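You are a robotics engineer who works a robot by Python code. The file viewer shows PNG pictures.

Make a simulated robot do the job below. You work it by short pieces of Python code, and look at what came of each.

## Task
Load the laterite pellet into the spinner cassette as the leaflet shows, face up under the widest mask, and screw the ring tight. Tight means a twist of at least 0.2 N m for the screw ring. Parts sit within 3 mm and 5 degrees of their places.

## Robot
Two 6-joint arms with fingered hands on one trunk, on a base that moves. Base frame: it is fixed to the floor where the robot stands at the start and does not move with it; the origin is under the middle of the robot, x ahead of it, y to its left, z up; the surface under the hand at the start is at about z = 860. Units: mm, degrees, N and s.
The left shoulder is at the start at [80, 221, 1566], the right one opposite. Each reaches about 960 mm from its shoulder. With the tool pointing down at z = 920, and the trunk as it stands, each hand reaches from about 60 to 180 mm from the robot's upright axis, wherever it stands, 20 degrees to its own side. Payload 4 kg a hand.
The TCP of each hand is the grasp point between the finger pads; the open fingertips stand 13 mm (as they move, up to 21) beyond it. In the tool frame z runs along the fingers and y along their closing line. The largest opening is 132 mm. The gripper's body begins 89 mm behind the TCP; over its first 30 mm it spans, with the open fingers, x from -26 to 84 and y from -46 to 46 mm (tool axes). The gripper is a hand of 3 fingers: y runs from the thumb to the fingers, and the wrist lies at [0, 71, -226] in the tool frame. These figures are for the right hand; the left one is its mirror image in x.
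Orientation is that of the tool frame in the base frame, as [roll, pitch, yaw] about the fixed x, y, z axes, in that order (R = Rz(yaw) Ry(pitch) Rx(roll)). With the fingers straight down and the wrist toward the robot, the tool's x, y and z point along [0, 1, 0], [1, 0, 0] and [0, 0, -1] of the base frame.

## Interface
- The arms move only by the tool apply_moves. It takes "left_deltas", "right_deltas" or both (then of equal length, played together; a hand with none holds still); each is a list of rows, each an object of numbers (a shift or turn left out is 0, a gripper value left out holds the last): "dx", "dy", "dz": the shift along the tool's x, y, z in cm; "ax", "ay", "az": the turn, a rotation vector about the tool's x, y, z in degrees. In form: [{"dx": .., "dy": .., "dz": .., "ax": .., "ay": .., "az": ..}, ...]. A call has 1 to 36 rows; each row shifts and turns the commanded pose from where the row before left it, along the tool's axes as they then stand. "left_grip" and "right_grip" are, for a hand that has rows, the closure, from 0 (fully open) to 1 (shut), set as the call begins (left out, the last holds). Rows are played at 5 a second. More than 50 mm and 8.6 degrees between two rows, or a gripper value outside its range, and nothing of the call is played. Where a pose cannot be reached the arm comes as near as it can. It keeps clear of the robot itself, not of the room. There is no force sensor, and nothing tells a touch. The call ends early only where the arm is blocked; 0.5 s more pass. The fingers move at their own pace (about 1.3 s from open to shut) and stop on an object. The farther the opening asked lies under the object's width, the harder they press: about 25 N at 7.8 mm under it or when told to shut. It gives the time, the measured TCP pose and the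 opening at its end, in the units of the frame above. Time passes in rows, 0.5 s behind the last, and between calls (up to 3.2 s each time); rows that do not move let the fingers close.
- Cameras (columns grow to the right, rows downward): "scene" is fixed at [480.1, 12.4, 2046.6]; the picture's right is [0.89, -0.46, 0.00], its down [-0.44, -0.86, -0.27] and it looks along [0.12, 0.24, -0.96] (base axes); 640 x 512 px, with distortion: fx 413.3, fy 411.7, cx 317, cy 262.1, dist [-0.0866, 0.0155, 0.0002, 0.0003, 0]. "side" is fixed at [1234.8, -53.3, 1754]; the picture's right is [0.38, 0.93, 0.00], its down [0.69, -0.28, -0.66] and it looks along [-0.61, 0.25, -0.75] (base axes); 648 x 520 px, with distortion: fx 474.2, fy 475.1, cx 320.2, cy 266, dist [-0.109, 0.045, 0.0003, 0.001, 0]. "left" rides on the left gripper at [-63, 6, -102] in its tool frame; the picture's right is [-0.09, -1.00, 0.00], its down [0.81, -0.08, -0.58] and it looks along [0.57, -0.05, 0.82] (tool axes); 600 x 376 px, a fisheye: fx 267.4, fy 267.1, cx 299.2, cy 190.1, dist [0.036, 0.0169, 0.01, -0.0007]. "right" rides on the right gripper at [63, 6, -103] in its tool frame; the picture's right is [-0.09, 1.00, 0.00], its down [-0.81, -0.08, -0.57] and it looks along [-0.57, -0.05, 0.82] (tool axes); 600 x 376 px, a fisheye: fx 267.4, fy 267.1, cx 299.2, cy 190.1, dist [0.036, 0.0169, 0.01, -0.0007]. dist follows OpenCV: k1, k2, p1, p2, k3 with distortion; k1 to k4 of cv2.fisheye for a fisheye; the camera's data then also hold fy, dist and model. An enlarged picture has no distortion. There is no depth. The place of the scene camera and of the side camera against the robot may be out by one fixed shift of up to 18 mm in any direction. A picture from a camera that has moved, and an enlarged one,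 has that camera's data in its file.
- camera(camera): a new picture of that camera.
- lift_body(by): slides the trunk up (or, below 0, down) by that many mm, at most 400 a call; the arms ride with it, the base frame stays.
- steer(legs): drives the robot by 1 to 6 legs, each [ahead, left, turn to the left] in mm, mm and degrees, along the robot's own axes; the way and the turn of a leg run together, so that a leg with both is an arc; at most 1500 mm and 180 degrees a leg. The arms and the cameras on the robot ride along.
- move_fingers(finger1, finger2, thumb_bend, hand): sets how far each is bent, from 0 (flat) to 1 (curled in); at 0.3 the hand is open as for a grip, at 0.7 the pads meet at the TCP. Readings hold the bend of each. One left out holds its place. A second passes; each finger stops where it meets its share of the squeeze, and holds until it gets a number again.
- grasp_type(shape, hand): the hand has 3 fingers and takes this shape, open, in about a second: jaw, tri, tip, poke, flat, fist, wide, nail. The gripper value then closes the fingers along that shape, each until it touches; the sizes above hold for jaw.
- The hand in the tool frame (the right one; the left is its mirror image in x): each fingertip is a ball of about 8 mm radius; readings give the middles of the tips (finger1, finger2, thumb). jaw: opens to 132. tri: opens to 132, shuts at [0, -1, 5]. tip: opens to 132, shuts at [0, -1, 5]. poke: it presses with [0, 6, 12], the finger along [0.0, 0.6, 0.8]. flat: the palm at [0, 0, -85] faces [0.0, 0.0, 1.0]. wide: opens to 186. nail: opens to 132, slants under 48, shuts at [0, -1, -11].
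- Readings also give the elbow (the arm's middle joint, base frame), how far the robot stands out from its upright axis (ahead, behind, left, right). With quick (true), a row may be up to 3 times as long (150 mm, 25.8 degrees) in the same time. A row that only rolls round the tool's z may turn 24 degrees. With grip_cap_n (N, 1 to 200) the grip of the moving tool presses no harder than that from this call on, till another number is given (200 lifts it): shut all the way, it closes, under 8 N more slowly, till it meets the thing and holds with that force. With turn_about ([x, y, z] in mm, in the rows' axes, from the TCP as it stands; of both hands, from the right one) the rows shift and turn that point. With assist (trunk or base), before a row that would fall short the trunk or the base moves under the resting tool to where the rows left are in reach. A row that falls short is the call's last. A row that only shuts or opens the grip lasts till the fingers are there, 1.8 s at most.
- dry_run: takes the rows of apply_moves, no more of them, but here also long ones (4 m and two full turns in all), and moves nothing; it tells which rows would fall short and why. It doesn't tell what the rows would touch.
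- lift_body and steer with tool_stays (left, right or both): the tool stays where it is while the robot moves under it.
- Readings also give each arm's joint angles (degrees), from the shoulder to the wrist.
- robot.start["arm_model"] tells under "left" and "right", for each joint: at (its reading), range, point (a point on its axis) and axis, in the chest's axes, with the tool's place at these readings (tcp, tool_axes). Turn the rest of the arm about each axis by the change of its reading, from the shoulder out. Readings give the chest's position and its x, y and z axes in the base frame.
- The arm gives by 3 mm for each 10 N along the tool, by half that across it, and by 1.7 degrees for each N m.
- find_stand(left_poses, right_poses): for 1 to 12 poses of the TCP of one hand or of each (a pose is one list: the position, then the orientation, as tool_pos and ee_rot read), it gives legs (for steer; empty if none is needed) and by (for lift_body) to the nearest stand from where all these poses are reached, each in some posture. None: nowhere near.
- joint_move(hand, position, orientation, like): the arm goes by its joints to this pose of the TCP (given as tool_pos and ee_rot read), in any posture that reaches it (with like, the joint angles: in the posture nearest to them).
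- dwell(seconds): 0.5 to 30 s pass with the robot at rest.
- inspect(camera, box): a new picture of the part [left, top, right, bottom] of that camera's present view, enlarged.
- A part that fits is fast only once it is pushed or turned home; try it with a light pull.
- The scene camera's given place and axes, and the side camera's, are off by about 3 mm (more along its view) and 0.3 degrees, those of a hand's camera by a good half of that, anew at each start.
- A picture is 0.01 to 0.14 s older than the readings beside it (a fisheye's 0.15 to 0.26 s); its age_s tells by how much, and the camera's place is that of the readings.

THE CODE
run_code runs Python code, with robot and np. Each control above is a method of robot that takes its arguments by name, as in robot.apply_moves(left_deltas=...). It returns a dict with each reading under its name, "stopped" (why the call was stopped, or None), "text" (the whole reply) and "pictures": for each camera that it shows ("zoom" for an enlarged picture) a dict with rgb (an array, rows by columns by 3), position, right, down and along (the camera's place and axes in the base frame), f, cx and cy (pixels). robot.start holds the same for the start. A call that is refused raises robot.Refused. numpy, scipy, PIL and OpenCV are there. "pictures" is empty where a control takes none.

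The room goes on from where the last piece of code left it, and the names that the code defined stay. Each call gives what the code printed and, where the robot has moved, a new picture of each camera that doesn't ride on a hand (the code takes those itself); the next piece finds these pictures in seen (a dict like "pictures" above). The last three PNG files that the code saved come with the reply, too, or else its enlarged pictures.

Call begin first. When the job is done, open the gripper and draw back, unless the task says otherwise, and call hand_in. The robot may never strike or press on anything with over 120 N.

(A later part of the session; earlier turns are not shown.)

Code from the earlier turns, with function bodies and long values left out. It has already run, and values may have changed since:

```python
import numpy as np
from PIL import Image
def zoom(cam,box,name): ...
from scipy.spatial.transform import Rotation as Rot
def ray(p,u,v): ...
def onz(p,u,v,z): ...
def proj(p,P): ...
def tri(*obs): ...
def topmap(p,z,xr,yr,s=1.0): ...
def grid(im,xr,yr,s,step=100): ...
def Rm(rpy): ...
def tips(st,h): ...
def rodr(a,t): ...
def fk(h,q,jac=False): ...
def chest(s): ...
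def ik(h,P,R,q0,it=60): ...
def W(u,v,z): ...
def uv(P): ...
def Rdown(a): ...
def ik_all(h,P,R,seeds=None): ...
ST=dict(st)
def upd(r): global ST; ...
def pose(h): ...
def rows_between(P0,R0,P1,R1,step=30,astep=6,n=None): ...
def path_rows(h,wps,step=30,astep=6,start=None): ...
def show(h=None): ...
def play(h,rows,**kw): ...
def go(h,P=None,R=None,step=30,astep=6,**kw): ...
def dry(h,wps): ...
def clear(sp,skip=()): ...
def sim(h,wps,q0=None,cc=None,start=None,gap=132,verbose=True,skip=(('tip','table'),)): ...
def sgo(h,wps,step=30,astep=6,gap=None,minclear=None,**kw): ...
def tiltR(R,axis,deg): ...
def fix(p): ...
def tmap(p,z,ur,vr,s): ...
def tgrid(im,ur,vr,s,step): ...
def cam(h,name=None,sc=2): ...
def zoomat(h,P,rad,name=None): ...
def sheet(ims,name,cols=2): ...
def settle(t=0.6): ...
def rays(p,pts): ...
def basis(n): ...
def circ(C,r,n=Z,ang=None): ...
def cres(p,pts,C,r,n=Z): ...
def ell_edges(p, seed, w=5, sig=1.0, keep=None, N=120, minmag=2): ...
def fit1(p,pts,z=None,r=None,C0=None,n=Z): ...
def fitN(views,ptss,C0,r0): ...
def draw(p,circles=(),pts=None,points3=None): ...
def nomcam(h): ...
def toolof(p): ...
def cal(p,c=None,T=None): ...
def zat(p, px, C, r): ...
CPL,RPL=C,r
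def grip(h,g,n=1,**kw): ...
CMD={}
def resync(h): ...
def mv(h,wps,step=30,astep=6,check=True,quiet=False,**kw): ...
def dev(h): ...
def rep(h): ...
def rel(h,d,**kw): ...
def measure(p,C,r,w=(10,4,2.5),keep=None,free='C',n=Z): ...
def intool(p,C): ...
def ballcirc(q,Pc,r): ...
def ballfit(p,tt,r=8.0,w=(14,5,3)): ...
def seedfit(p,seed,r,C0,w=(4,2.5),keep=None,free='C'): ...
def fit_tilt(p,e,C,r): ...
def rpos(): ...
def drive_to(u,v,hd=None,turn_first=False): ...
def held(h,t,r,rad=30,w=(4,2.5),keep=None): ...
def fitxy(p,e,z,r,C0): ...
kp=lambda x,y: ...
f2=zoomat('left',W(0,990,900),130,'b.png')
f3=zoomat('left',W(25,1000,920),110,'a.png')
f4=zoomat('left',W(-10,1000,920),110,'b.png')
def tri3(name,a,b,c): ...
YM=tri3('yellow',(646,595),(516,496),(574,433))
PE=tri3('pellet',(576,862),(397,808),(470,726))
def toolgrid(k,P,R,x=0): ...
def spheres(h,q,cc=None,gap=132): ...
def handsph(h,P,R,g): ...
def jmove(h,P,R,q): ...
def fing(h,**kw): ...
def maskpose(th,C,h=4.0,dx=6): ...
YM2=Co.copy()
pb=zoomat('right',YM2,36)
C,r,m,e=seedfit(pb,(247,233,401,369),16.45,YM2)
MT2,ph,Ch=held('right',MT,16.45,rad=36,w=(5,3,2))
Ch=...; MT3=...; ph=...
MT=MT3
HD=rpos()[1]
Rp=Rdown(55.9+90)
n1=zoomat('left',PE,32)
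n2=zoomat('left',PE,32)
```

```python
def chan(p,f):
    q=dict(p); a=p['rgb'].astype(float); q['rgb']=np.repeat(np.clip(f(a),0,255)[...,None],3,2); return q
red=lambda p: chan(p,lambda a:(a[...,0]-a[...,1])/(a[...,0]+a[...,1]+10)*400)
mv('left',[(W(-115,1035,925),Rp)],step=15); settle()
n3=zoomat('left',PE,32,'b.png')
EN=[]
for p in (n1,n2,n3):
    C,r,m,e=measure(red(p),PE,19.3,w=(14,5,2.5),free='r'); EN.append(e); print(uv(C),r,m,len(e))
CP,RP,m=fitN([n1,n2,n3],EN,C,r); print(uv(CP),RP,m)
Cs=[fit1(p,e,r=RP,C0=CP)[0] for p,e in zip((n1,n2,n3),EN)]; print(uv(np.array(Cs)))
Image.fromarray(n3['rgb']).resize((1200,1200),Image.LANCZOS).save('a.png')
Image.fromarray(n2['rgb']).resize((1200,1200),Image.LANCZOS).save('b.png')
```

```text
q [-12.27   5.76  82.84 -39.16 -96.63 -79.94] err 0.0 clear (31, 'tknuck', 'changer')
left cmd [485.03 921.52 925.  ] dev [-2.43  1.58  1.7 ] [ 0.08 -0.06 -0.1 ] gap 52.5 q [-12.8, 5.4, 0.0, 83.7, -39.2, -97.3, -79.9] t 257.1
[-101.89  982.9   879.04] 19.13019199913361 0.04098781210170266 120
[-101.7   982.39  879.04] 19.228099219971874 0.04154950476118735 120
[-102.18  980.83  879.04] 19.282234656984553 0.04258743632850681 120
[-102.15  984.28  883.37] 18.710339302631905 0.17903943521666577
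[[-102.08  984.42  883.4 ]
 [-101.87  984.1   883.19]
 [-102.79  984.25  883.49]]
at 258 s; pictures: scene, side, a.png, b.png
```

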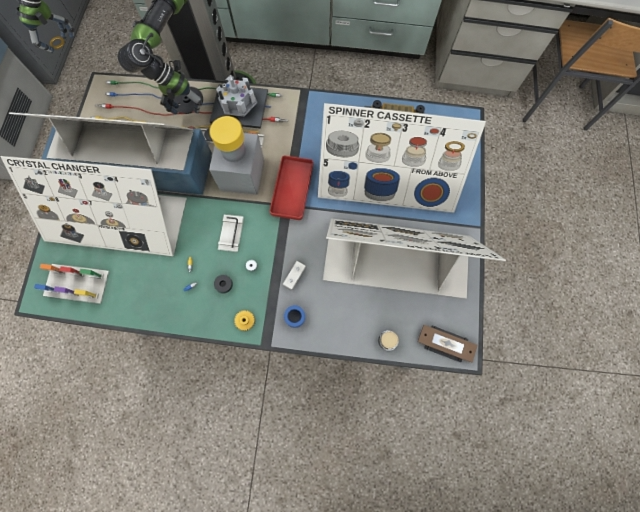

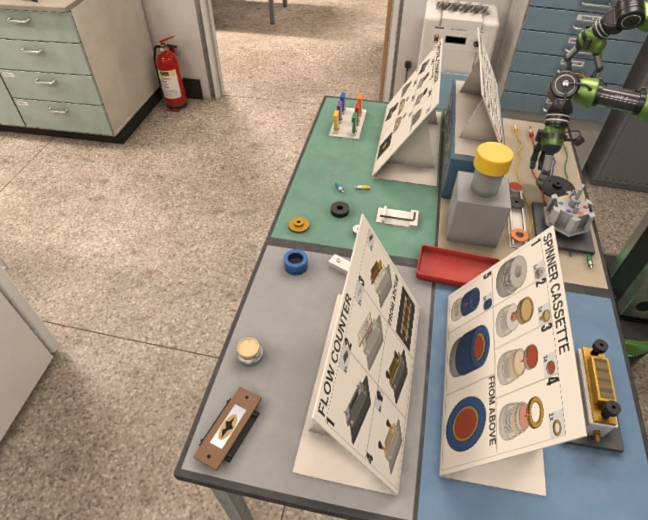

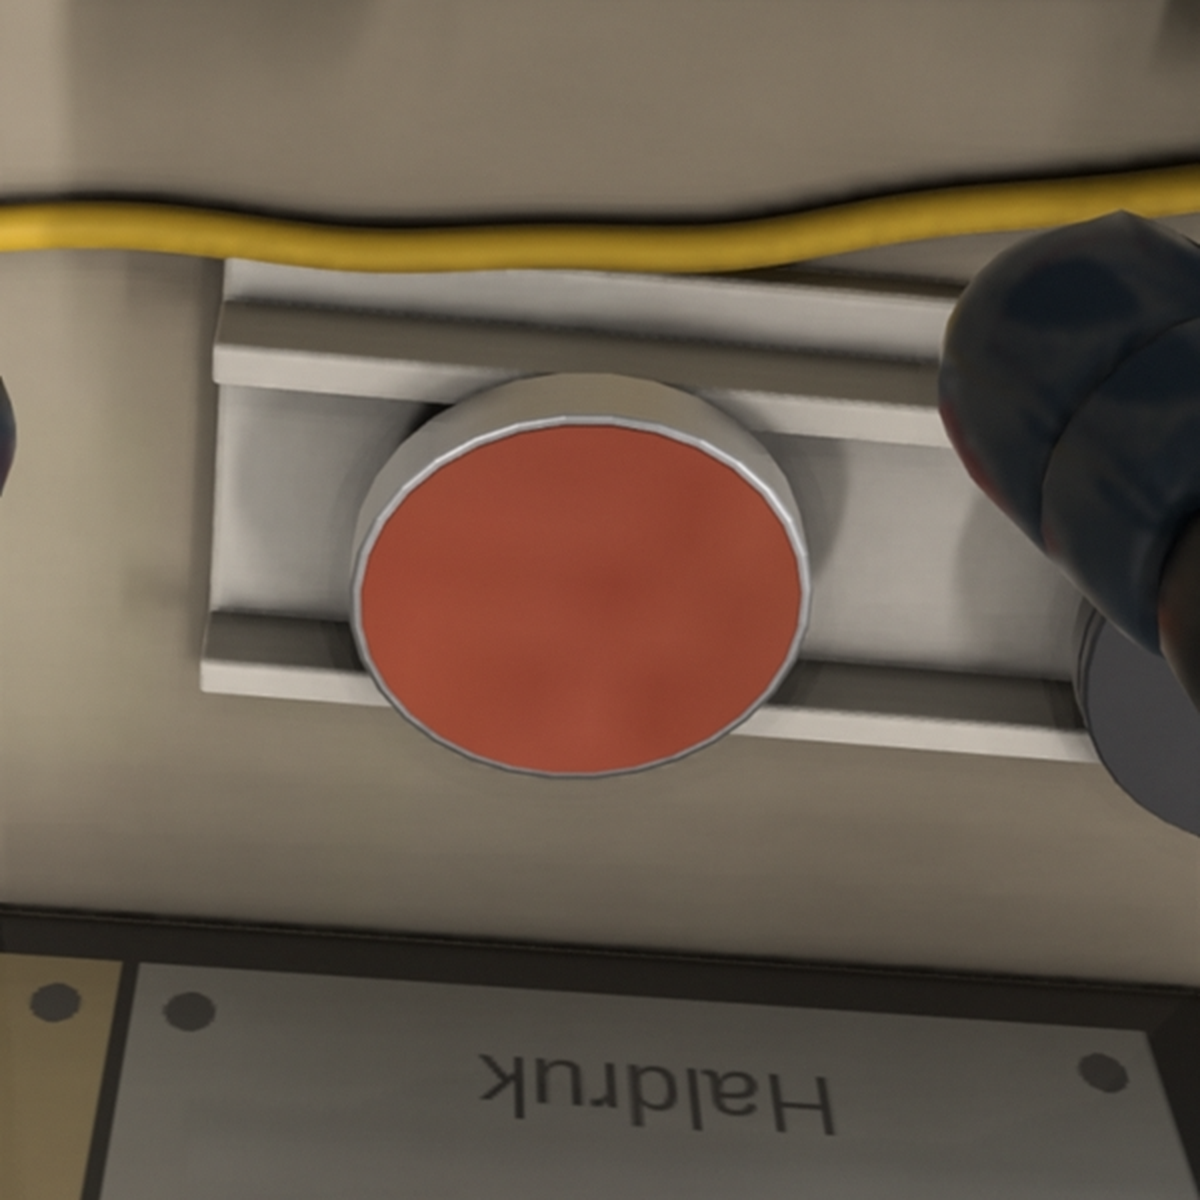

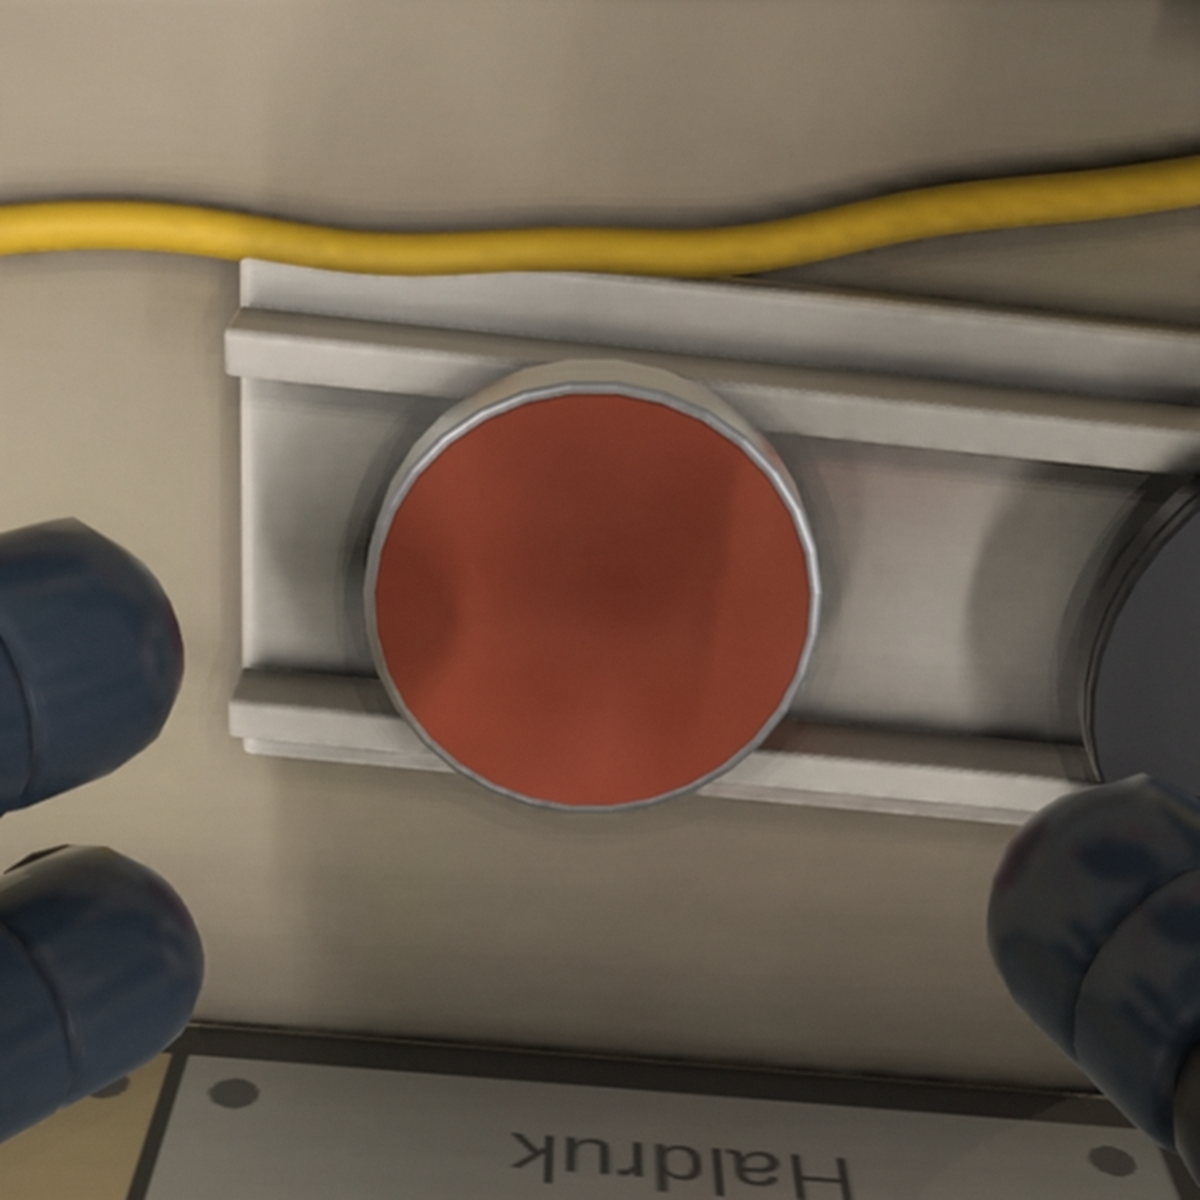

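```python
Ts=[W(-101,990,975),W(-101,983,930),W(-115,1035,925)]
print([uv(toolof(p)[0]-T) for p,T in zip((n1,n2,n3),Ts)])
off=np.mean([toolof(p)[0]-T for p,T in zip((n1,n2,n3),Ts)],0)
Rav=Rot.from_matrix(np.array([toolof(p)[1] for p in (n1,n2,n3)])).mean().as_matrix()
vs=[cal(p,T=(T+off,Rav)) for p,T in zip((n1,n2,n3),Ts)]
C,r,m=fitN(vs,EN,CP,RP); print(uv(C),r,m)
for f in (f3,f4,f2):
    a=measure(red(f),PE,19.2,w=(3,2,1.5),free='r'); print('far',a[1],a[2])
for zz in (879,881,883):
    C3,r3,_=fit1(n3,EN[2],z=zz); C2,r2,_=fit1(n2,EN[1],z=zz)
    th=zat(n3,(595/2,373/2),C3,r3*1.053)-zz
    rl=[uv(onz(cal(n2),x/2,y/2,zz+th))-uv(C2) for x,y in ((226,331),(228,374),(230,705),(231,736))]
    print(zz,r2,r3,'thick',th,'rails',np.round(np.array(rl)[:,:2],1).tolist())
print('box foot',uv(tri((vs[1],234/2,1093/2),(vs[2],190/2,1011/2))[0]),'rail end',uv(tri((vs[1],226/2,331/2),(vs[2],214/2,344/2))[0]),uv(tri((vs[1],231/2,736/2),(vs[2],202/2,690/2))[0]))
```

```text
[array([-4.09,  0.54,  0.48]), array([-1.38,  1.05,  0.98]), array([-2.13, -0.72,  1.87])]
[-102.39  981.07  877.34] 19.42532416923982 0.2821756126974577
far 18.61082803400022 0.2762181966119073
far 18.556629391727185 0.01960999039904543
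far 18.37094102667672 0.27948287192583265
879 19.233390041926537 19.28768490536972 thick -6.353348930589846 rails [[-32.9, 19.6], [-32.8, 16.1], [-33.3, -15.1], [-33.2, -18.3]]
881 18.983796231065778 19.03057008153343 thick -6.268637192719325 rails [[-32.5, 19.4], [-32.4, 15.8], [-32.8, -14.9], [-32.8, -18.1]]
883 18.734202602953278 18.773455255857133 thick -6.183925824395828 rails [[-32.1, 19.1], [-32.0, 15.6], [-32.4, -14.7], [-32.4, -17.9]]
box foot [-136.49  919.22  871.89] rail end [-136.14 1000.39  869.4 ] [-136.38  961.69  869.46]
at 258 s; pictures: none, as the robot has not moved
```

```python
fing('left',finger1=0.45,finger2=0.55,thumb_bend=0.55)
PE2=W(-102.0,982.0,879.0)
Rp2=Rdown(55.9+90-12.5)
print(uv(Rp2@np.array([12,54,0])))
Pp=PE2-Rp2@np.array([6,-0.3,0])
offl=off.copy()
mv('left',[(np.r_[(Pp-offl)[:2],935],Rp2)],step=15); settle()
NV=[]
for z in (935,915,897):
    mv('left',(np.r_[CMD['left'][0][:2],z],None),step=8,quiet=True); settle()
    p=zoomat('left',PE2,30)
    C,r,m,e=measure(red(p),PE2,19.2,w=(14,5,2.5),free='r'); print(uv(C),r,m,intool(p,C),toolof(p)[0]-CMD['left'][0])
    NV.append((p,e,CMD['left']))
off=np.mean([toolof(p)[0]-T[0] for p,e,T in NV],0); Rav=Rot.from_matrix(np.array([toolof(p)[1] for p,e,T in NV])).mean().as_matrix()
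C,r,m=fitN([cal(p,T=(T[0]+off,Rav)) for p,e,T in NV],[e for p,e,T in NV],PE2,19.2); print(uv(C),r,m,off)
sheet([p,zoomat('side',PE+[0,0,60],90)],'a.png')
```

```text
gap 68.5 [0.45, 0.55, 0.55] [[-11.9, 49.8, 4.5], [11.9, 32.9, 5.8], [0.1, -34.3, 4.0]]
[-55.32  -0.03   0.  ]
 q [ -9.25  10.07  79.06 -39.85 -87.12 -92.23] err 0.0 clear (41, 'body', 'blueleaf')
left cmd [472.17 873.02 935.  ] dev [-0.77  1.68  1.1 ] [ 0.07 -0.07  0.2 ] gap 68.5 q [-9.6, 9.7, 0.0, 80.1, -39.9, -88.0, -92.2] t 260.2
[-100.94  982.32  879.  ] 19.178135242184982 0.039953550575781094 [ 6.03  0.42 57.89] [-0.37  0.69  1.9 ]
[-101.44  982.18  879.  ] 19.29316845792324 0.038139289820477984 [ 6.3   0.89 37.21] [-0.3   0.74  1.21]
[-102.35  981.43  879.  ] 19.295884184966454 0.041223381188485675 [ 6.02  0.33 20.04] [-2.08  0.89  2.05]
[-101.48  982.16  879.22] 19.18885451543819 0.15273038881959877 [-0.92  0.77  1.72]
at 265 s; pictures: scene, side, a.png
```

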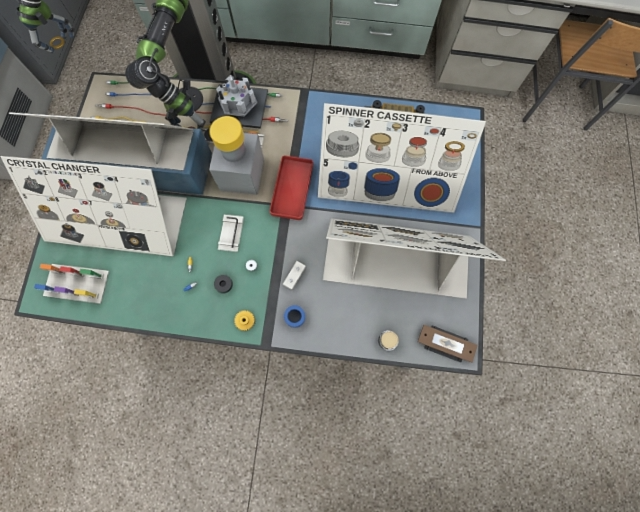

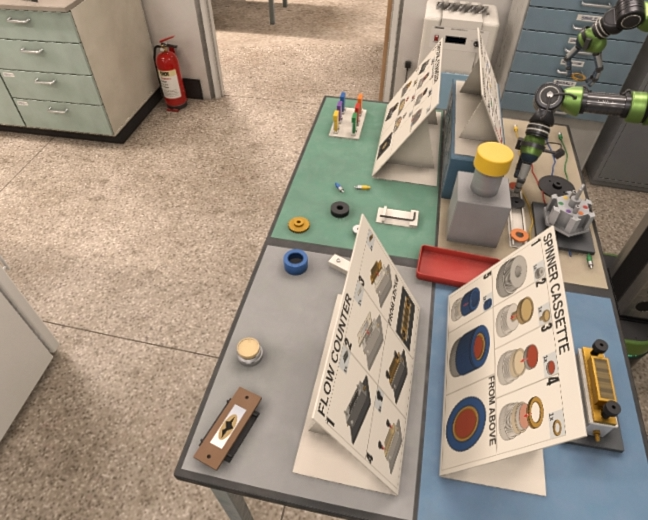

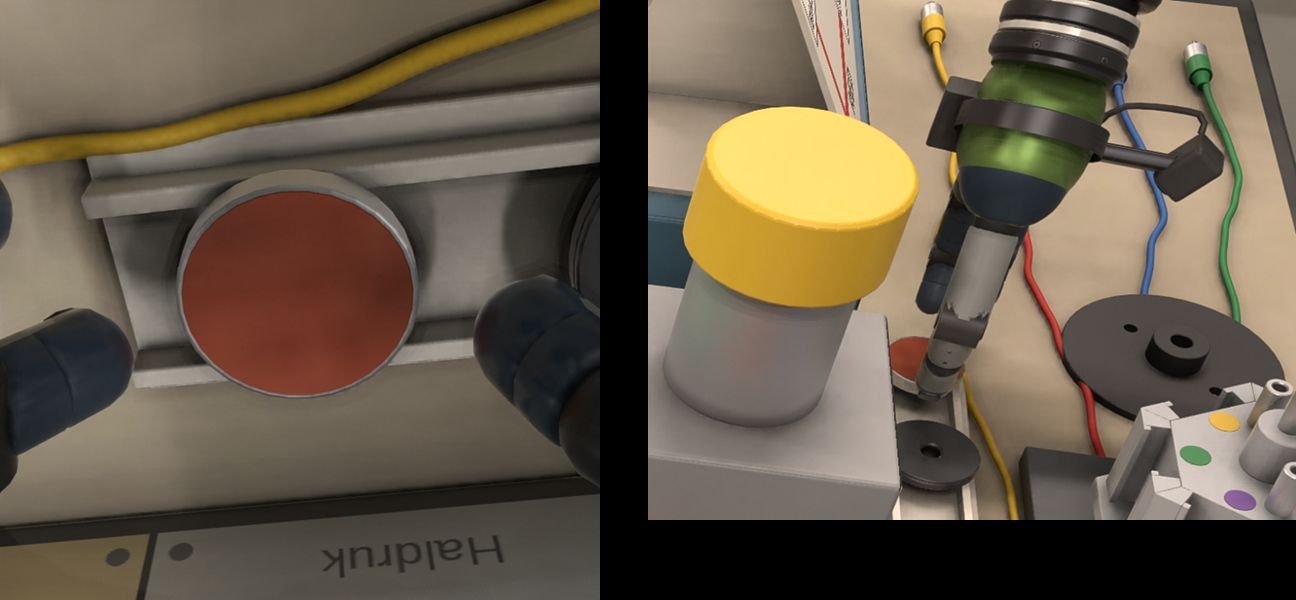

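```python
RP=19.2
fing('left',finger2=0.56,thumb_bend=0.565)
rel('left',CMD['left'][1]@[0,0.7,0],quiet=True,grip_cap_n=6)
rel('left',[0,0,-16],step=3); settle()
pa=zoomat('left',PE2,36)
C,r,m,e=measure(red(pa),PE2,RP,w=(14,5,2.5)); print(uv(C),m,intool(pa,C),ST['left_fingertips'])
sheet([pa,zoomat('side',PE+[0,0,10],50)],'a.png')
```

```text
gap 67.5 [0.45, 0.56, 0.56] [[-11.9, 49.8, 4.5], [11.3, 32.1, 6.0], [-0.2, -31.7, 4.5]]
 q [ -9.3   12.1   67.05 -40.61 -79.52 -85.7 ] err 0.0 clear (18, 'dip', 'table')
left cmd [471.69 873.53 881.  ] dev [-0.59  1.27  0.6 ] [ 0.07  0.07 -0.2 ] gap 67.5 q [-9.6, 11.5, 0.0, 68.3, -40.6, -80.1, -86.0] t 267.6
[-102.27  982.    880.39] 0.05118087856756759 [6.08 0.23 1.67] [[-11.9, 49.8, 4.5], [11.3, 32.1, 6.0], [-0.2, -31.7, 4.5]]
at 268 s; pictures: scene, side, a.png
```

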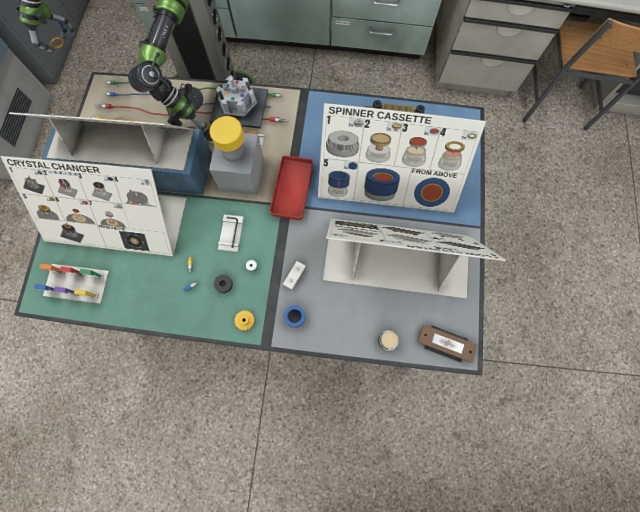

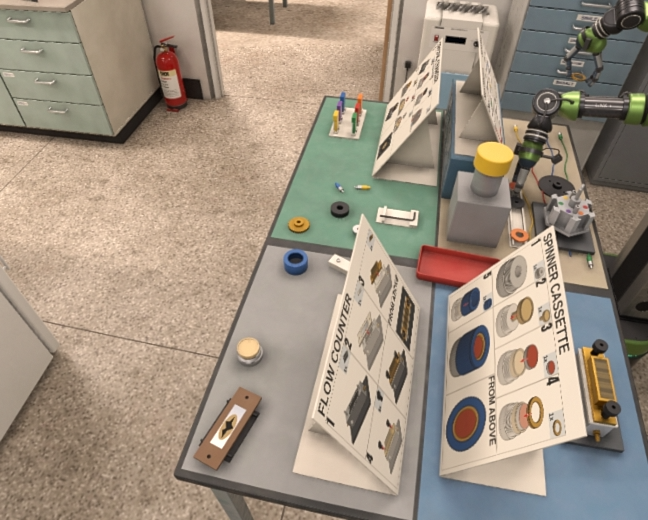

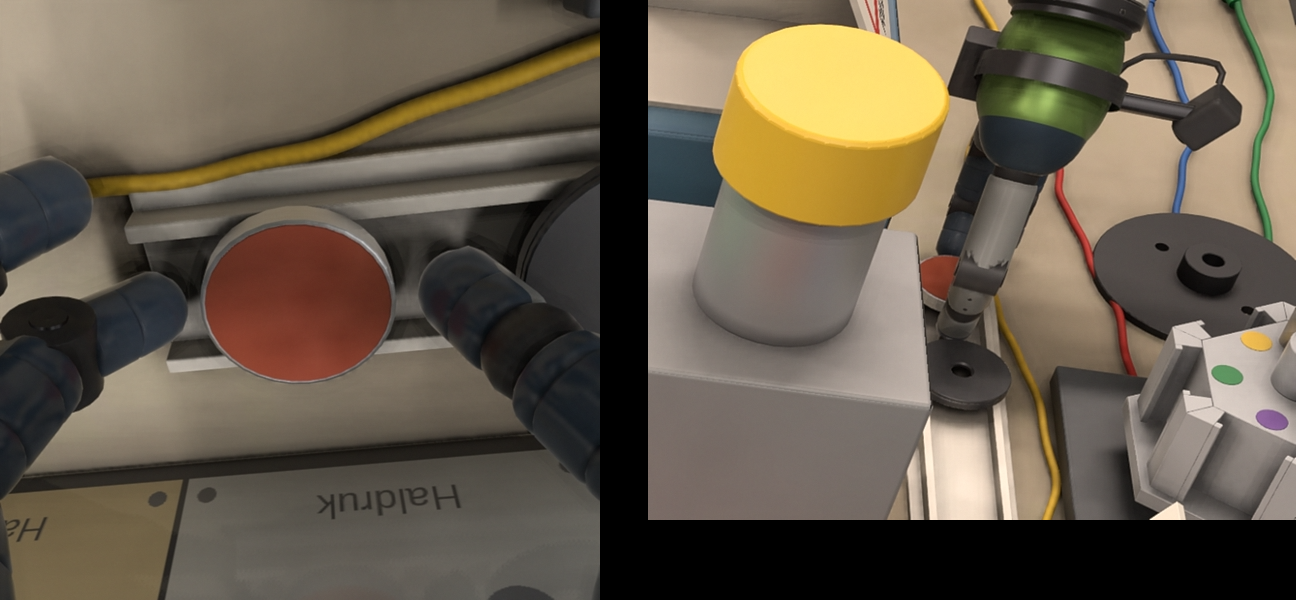

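```python
rel('left',[0,0,1.0],quiet=True)
fing('left',finger2=0.66,thumb_bend=0.66); settle(1.0)
pb=zoomat('left',PE2,36)
C,r,m,e=measure(red(pb),PE2,RP,w=(20,5,2.5)); print(uv(C),m,intool(pb,C),fit_tilt(pb,e,C,r)[1:],ST['left_fingertips'])
PT=intool(pb,C)
rel('left',[0,0,5],step=2,quiet=True); settle(1.0)
def heldp(t,rad=30,w=(8,4,2.5)):
    p=zoomat('left',pose('left')[0]+pose('left')[1]@np.array(t),rad); P,R=toolof(p)
    C,r,m,e=measure(red(p),P+R@np.array(t),RP,w=w)
    C2,tl,m2=fit_tilt(p,e,C,r); print('pellet',intool(p,C),'m %.3f'%m,'tilt',tl,intool(p,C2),'m %.3f'%m2)
    return intool(p,C),p,C
PT,ph,Ch=heldp(PT); settle(8); PT2,ph,Ch=heldp(PT)
sheet([pb,draw(ph,[(Ch,RP)])],'a.png')
```

```text
gap 59.3 [0.45, 0.57, 0.62] [[-11.9, 49.8, 4.5], [12.3, 28.5, 7.2], [0.5, -23.9, 5.5]]
[-104.59  982.88  879.55] 0.06946427225290286 [6.32 2.02 3.09] (array([-0.78,  0.55]), np.float64(0.035371684423498806)) [[-11.9, 49.8, 4.5], [12.3, 28.5, 7.2], [0.5, -23.9, 5.5]]
pellet [6.44 2.04 3.49] m 0.091 tilt [-1.11  0.48] [6.31 2.11 3.25] m 0.031
pellet [6.44 2.04 3.5 ] m 0.092 tilt [-1.09  0.52] [6.32 2.1  3.27] m 0.033
at 281 s; pictures: scene, side, a.png
```

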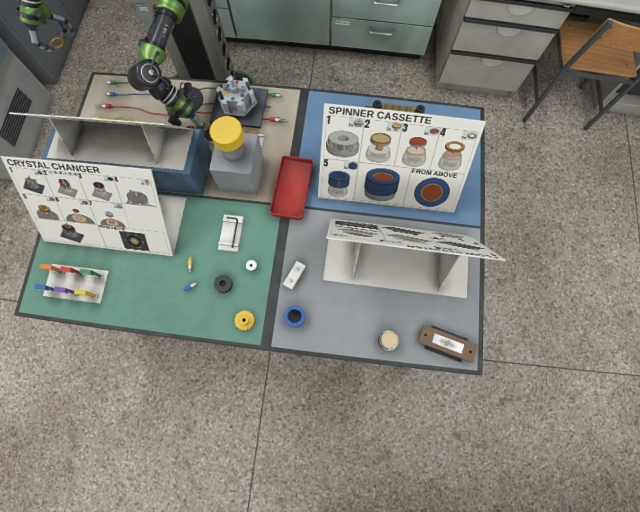

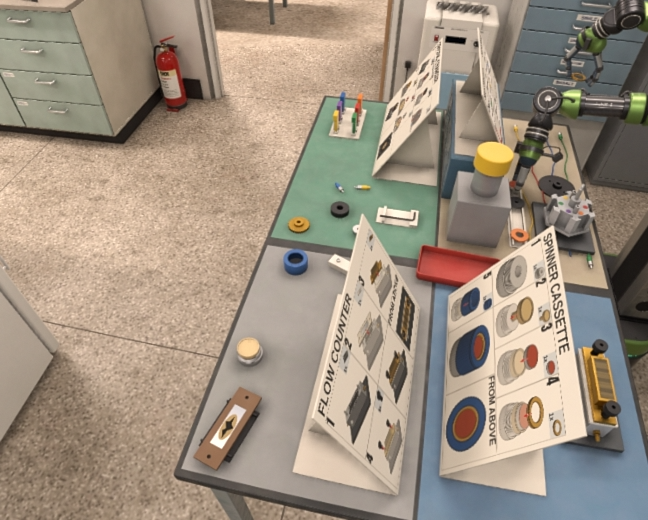

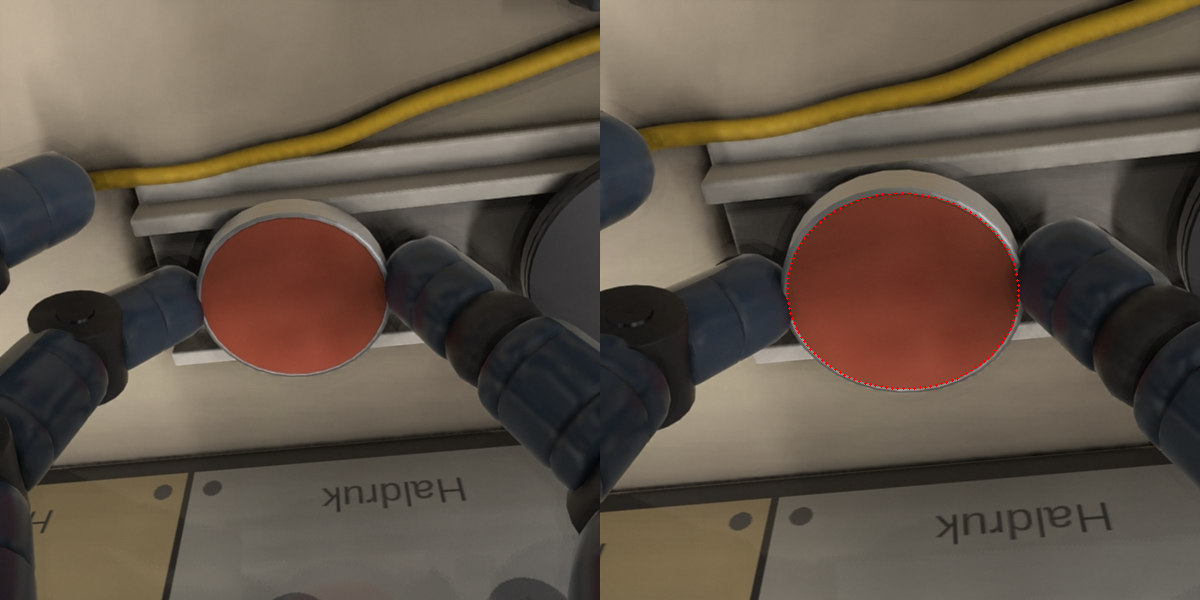

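```python
mv('left',[(CMD['left'][0]+[0,0,40],None),(W(-105,1010,985),None),(W(-115,1180,995),Rdown(HD-110))],step=18)
def chk():
    a=heldp(PT); b=held('right',MT,16.45,w=(5,3,2)); return a,b
chk()
drive_to(-300,1680); drive_to(450,1680,145.9); chk()
drive_to(950,1580); drive_to(1220,1450)
a,b=chk(); sheet([a[1],b[1]],'a.png')
```

```text
q [ -9.3   10.29  77.32 -39.92 -85.98 -91.22] err 0.0 clear (40, 'body', 'bluebox')
 q [-10.54   6.43  91.91 -40.03 -95.01 -97.16] err 0.0 clear (52, 'body', 'blueleaf')
 q [-19.46 -19.82 119.43 -40.22 -96.94 -96.82] err 0.0 clear (49, 'tip', 'changer')
left cmd [ 566.33 1041.58  995.  ] dev [-1.63 -0.98  0.6 ] [-0.22 -0.04  0.1 ] gap 59.3 q [-20.1, -19.9, 0.0, 119.9, -40.6, -97.5, -96.4] t 285.0
pellet [6.49 2.03 3.53] m 0.096 tilt [-0.97  0.96] [6.45 2.11 3.45] m 0.032
held [6.1  2.55 4.17] m 0.069 tilt [ 0.79 -0.9 ] [6.42 2.62 3.48] m 0.049
robot uv [-300.61 1679.91] heading -123.9 stands out [403.0, 290.0, 317.0, 306.0] t 287.4
robot uv [ 458.24 1688.17] heading 146.2 stands out [402.0, 290.0, 317.0, 306.0] t 296.2
pellet [6.85 1.91 3.61] m 0.116 tilt [0.81 1.15] [6.75 2.   3.41] m 0.031
held [7.2  2.48 2.79] m 0.048 tilt [ 0.31 -0.84] [7.2  2.52 2.79] m 0.022
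robot uv [ 946.6  1576.34] heading 146.2 stands out [402.0, 290.0, 317.0, 306.0] t 300.2
robot uv [1230.92 1452.67] heading 146.1 stands out [401.0, 290.0, 317.0, 306.0] t 302.9
pellet [6.85 1.91 3.69] m 0.094 tilt [0.81 1.16] [6.75 2.   3.47] m 0.034
held [6.35 2.26 3.95] m 0.056 tilt [-1.04  0.35] [6.59 2.26 3.42] m 0.042
at 303 s; pictures: scene, side, a.png
```

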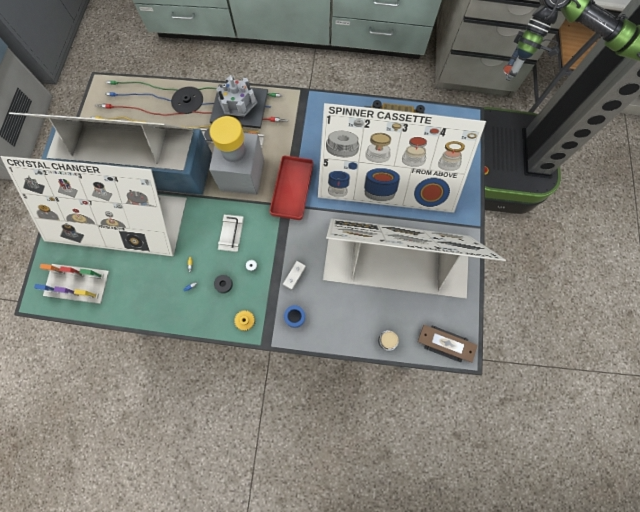

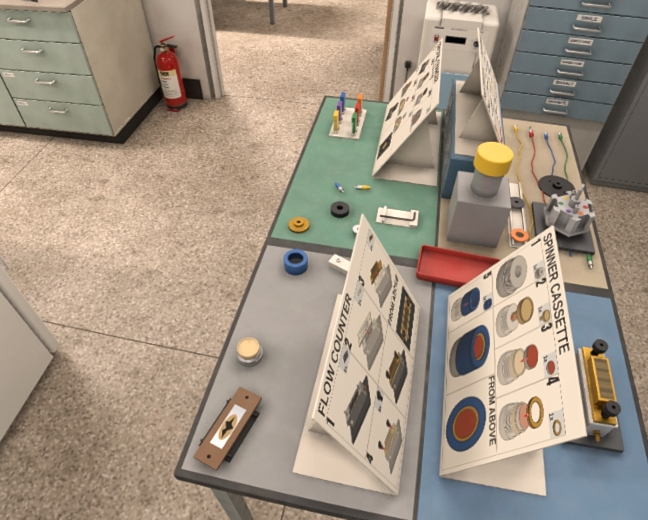

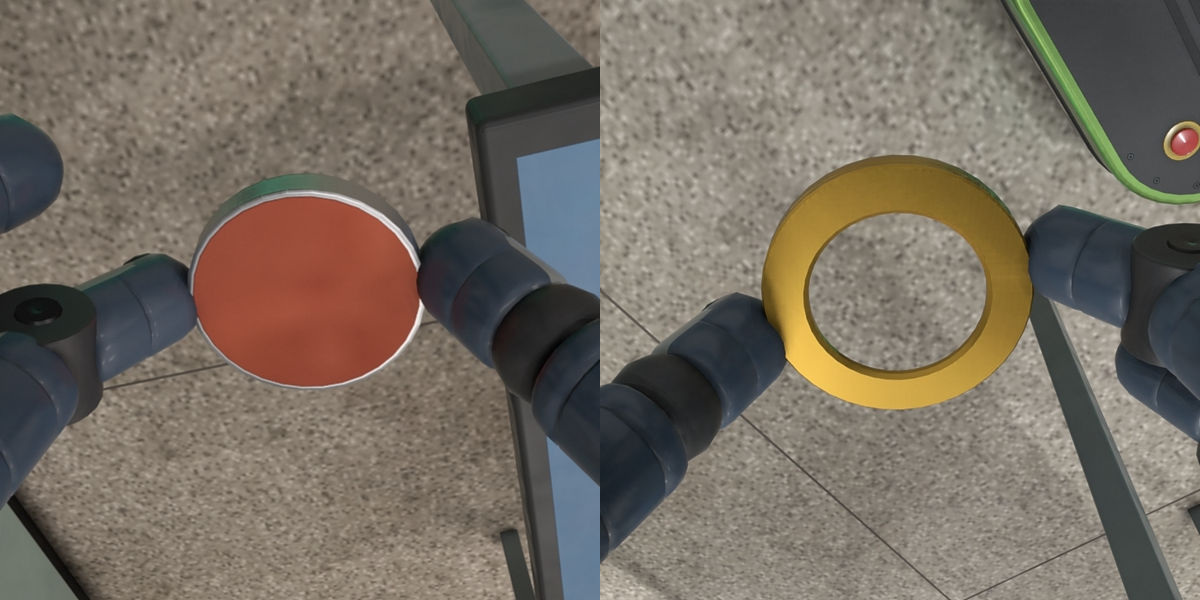

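```python
drive_to(1320,1250); drive_to(1380,450,55.9); chk()
drive_to(1370,-140); drive_to(520,-90,55.9)
a,b=chk(); sheet([a[1],b[1]],'a.png')
```

```text
robot uv [1314.75 1249.3 ] heading 146.2 stands out [402.0, 290.0, 317.0, 306.0] t 306.0
robot uv [1378.13  453.63] heading 57.0 stands out [402.0, 290.0, 317.0, 306.0] t 314.9
pellet [6.97 1.81 3.37] m 0.113 tilt [ 0.95 -1.09] [6.99 1.89 3.39] m 0.035
held [6.34 2.13 4.  ] m 0.063 tilt [-1.03  0.32] [6.53 2.21 3.59] m 0.053
robot uv [1372.08 -146.92] heading 57.7 stands out [402.0, 290.0, 317.0, 306.0] t 319.7
robot uv [517.7  -94.15] heading 55.5 stands out [402.0, 290.0, 317.0, 306.0] t 325.8
pellet [7.12 1.77 3.53] m 0.125 tilt [ 1.22 -0.81] [6.99 1.86 3.28] m 0.031
held [7.43 2.21 2.61] m 0.050 tilt [-0.8  -0.68] [7.35 2.25 2.77] m 0.026
at 326 s; pictures: scene, side, a.png
```

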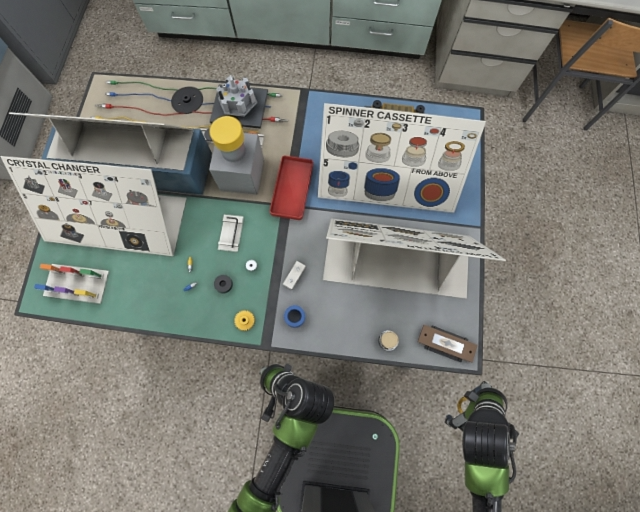

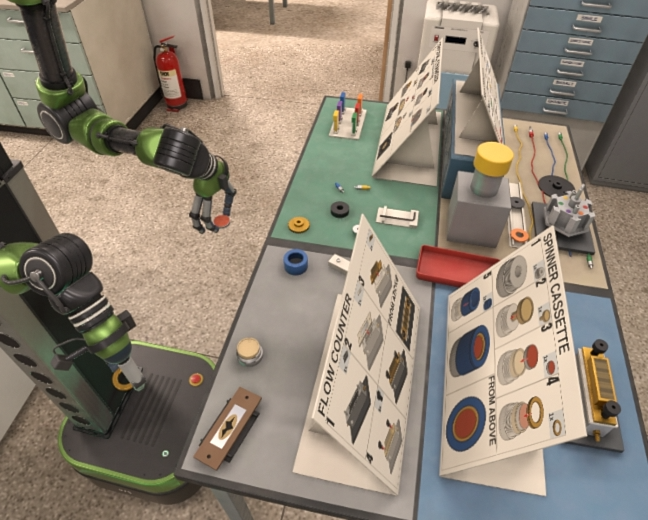

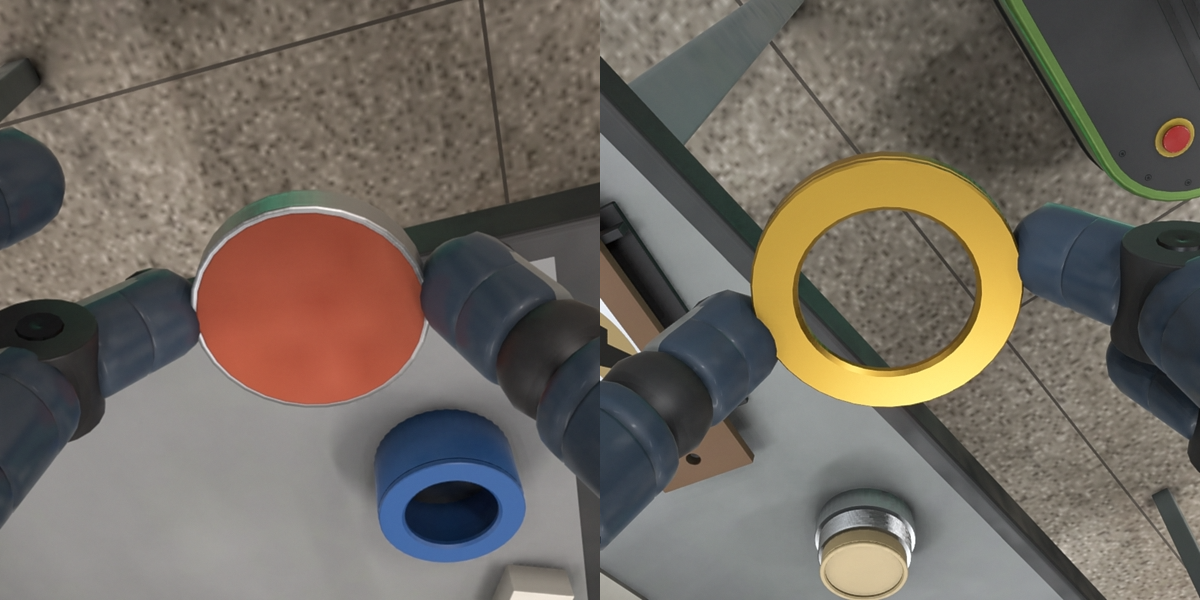

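```python
HD=rpos()[1]; PT=a[0]; MT=b[0]
mv('right',[(W(850,250,1010),Rdown(HD+130))],step=20)
RL=Rdown(HD-125)
PLtop=np.array([700.5,0.5,897.])
mv('left',[(PLtop+[0,0,70],RL)],step=20)
mv('left',[(PLtop+[0,0,25]+RL@np.array([35,0,0])-RL@np.r_[PT[:2],0],RL)],step=12); settle()
p=zoomat('left',PLtop+RL@np.array([10,0,-10]),42)
Image.fromarray(draw(p,[(PLtop,RPL)])).resize((1200,1200),Image.LANCZOS).save('a.png')
```

```text
q [  13.64  -23.62  124.79  -24.28  -69.12 -141.35] err 0.0 clear (142, 'tip', 'brown')
right cmd [ 844.01 -269.53 1010.  ] dev [-1.51  0.03  1.3 ] [-0.01  0.1   0.1 ] gap 44.6 q [14.1, -24.4, 0.0, 125.6, -23.7, -69.0, -141.9] t 327.7
 q [-42.49  18.61  72.71 -39.68 -95.75 -85.27] err 0.0 clear (91, 'tip', 'brown')
left cmd [700.5   0.5 967. ] dev [-1.   0.7 -0.2] [-0.19 -0.07  0.2 ] gap 58.9 q [-42.8, 17.8, 0.0, 74.0, -39.6, -96.3, -85.1] t 331.7
 q [-42.    24.94  55.3  -39.56 -86.85 -78.55] err 0.0 clear (48, 'dip', 'brown')
left cmd [725.99  11.92 922.  ] dev [ 0.61 -0.22 -0.4 ] [-0.22  0.02  0.2 ] gap 58.9 q [-42.3, 24.4, 0.0, 56.6, -39.5, -87.6, -78.6] t 333.2
at 334 s; pictures: scene, side, a.png
```

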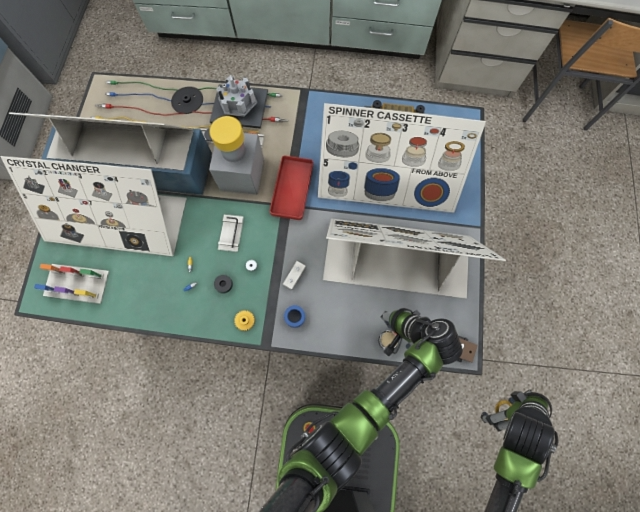

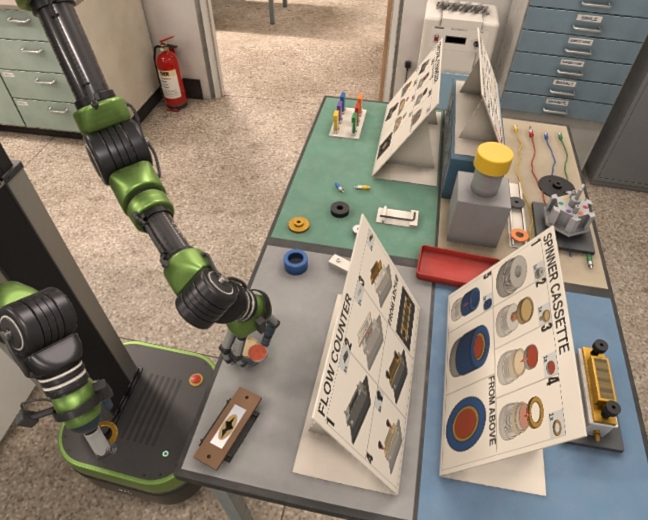

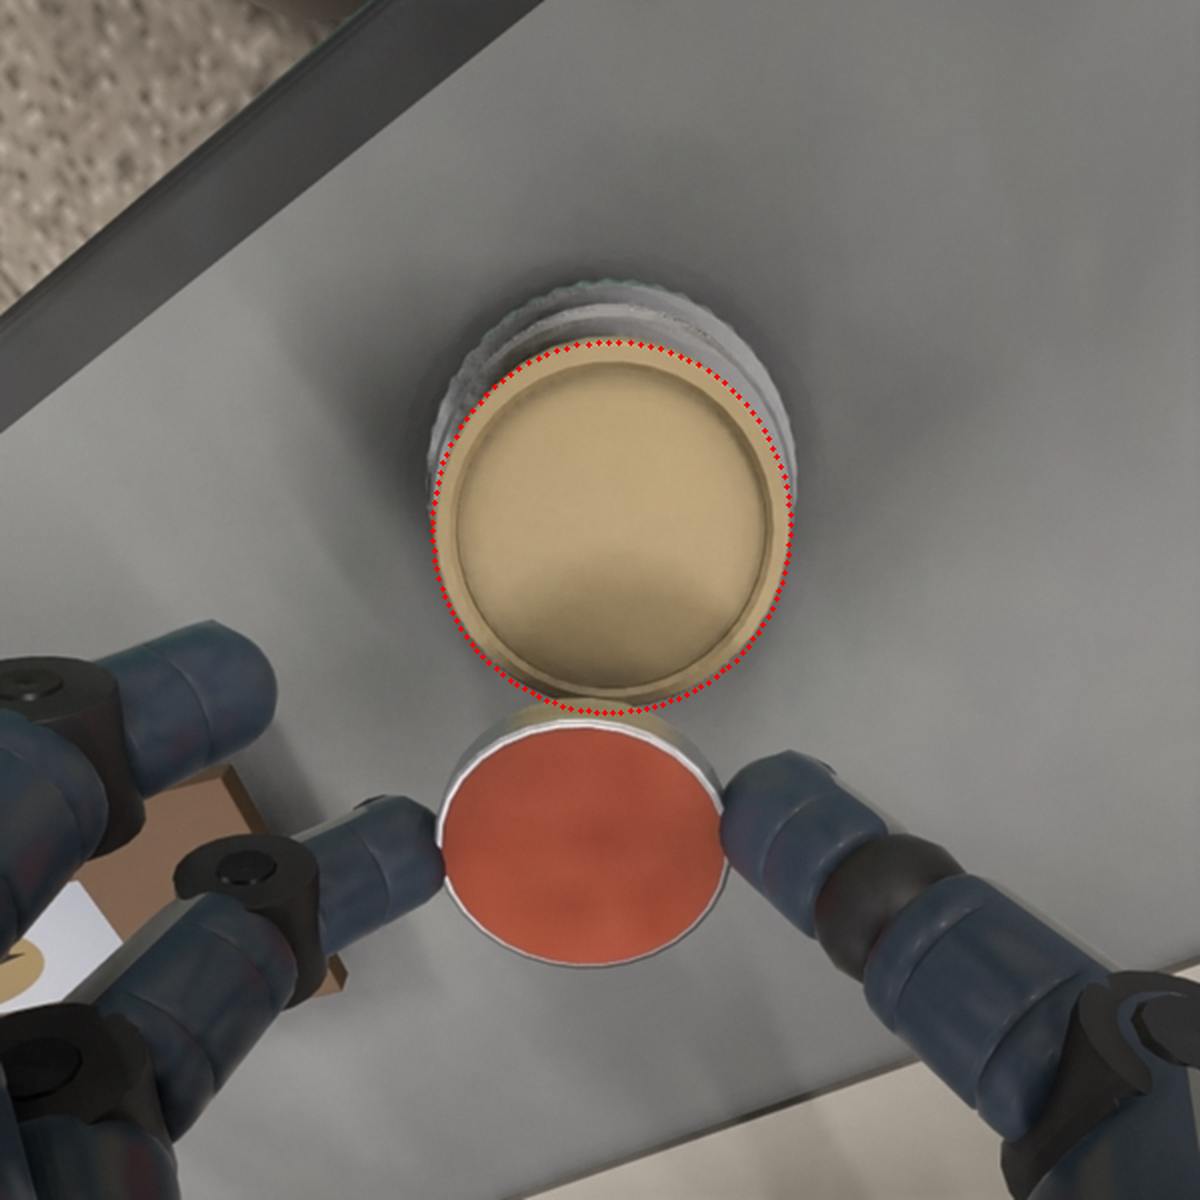

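```python
C,r,m,e=seedfit(p,(216,169,397,353),RPL,PLtop,keep=lambda x,y:y<340,w=(3,2)); print('plunger',C,m,intool(p,C))
PT,ph,Ch=heldp(PT)
C2,tl,_=fit_tilt(ph,measure(red(ph),Ch,RP,w=(3,))[3],Ch,RP); PT=intool(ph,C2)
tb=intool(p,C); R=toolof(p)[1]; d=R@(tb-PT); print(d)
CPLG=C.copy()
rel('left',[d[0],d[1],0],step=8,quiet=True)
rel('left',[0,0,d[2]+6.3+8],step=3); settle()
p=zoomat('left',CPLG+[0,0,5],27)
P,R=toolof(p)
Image.fromarray(draw(p,[(P+R@PT-[0,0,14.3],RPL),(P+R@PT,RP)])).resize((1200,1200),Image.LANCZOS).save('a.png')
```

```text
plunger [700.44   0.49 895.18] 0.079821505337069 [-28.15   1.24  26.76]
pellet [7.47 1.73 3.9 ] m 0.103 tilt [ 0.93 -0.93] [7.31 1.81 3.62] m 0.031
[-33.36 -12.07 -23.11]
 q [-42.34  18.48  63.74 -39.47 -88.61 -79.56] err 0.0 clear (50, 'dip', 'table')
left cmd [692.63  -0.15 913.19] dev [-1.43 -0.65 -0.49] [-0.19 -0.07  0.2 ] gap 58.9 q [-42.7, 17.9, 0.0, 64.7, -39.4, -89.1, -79.3] t 336.2
at 337 s; pictures: scene, side, a.png
```

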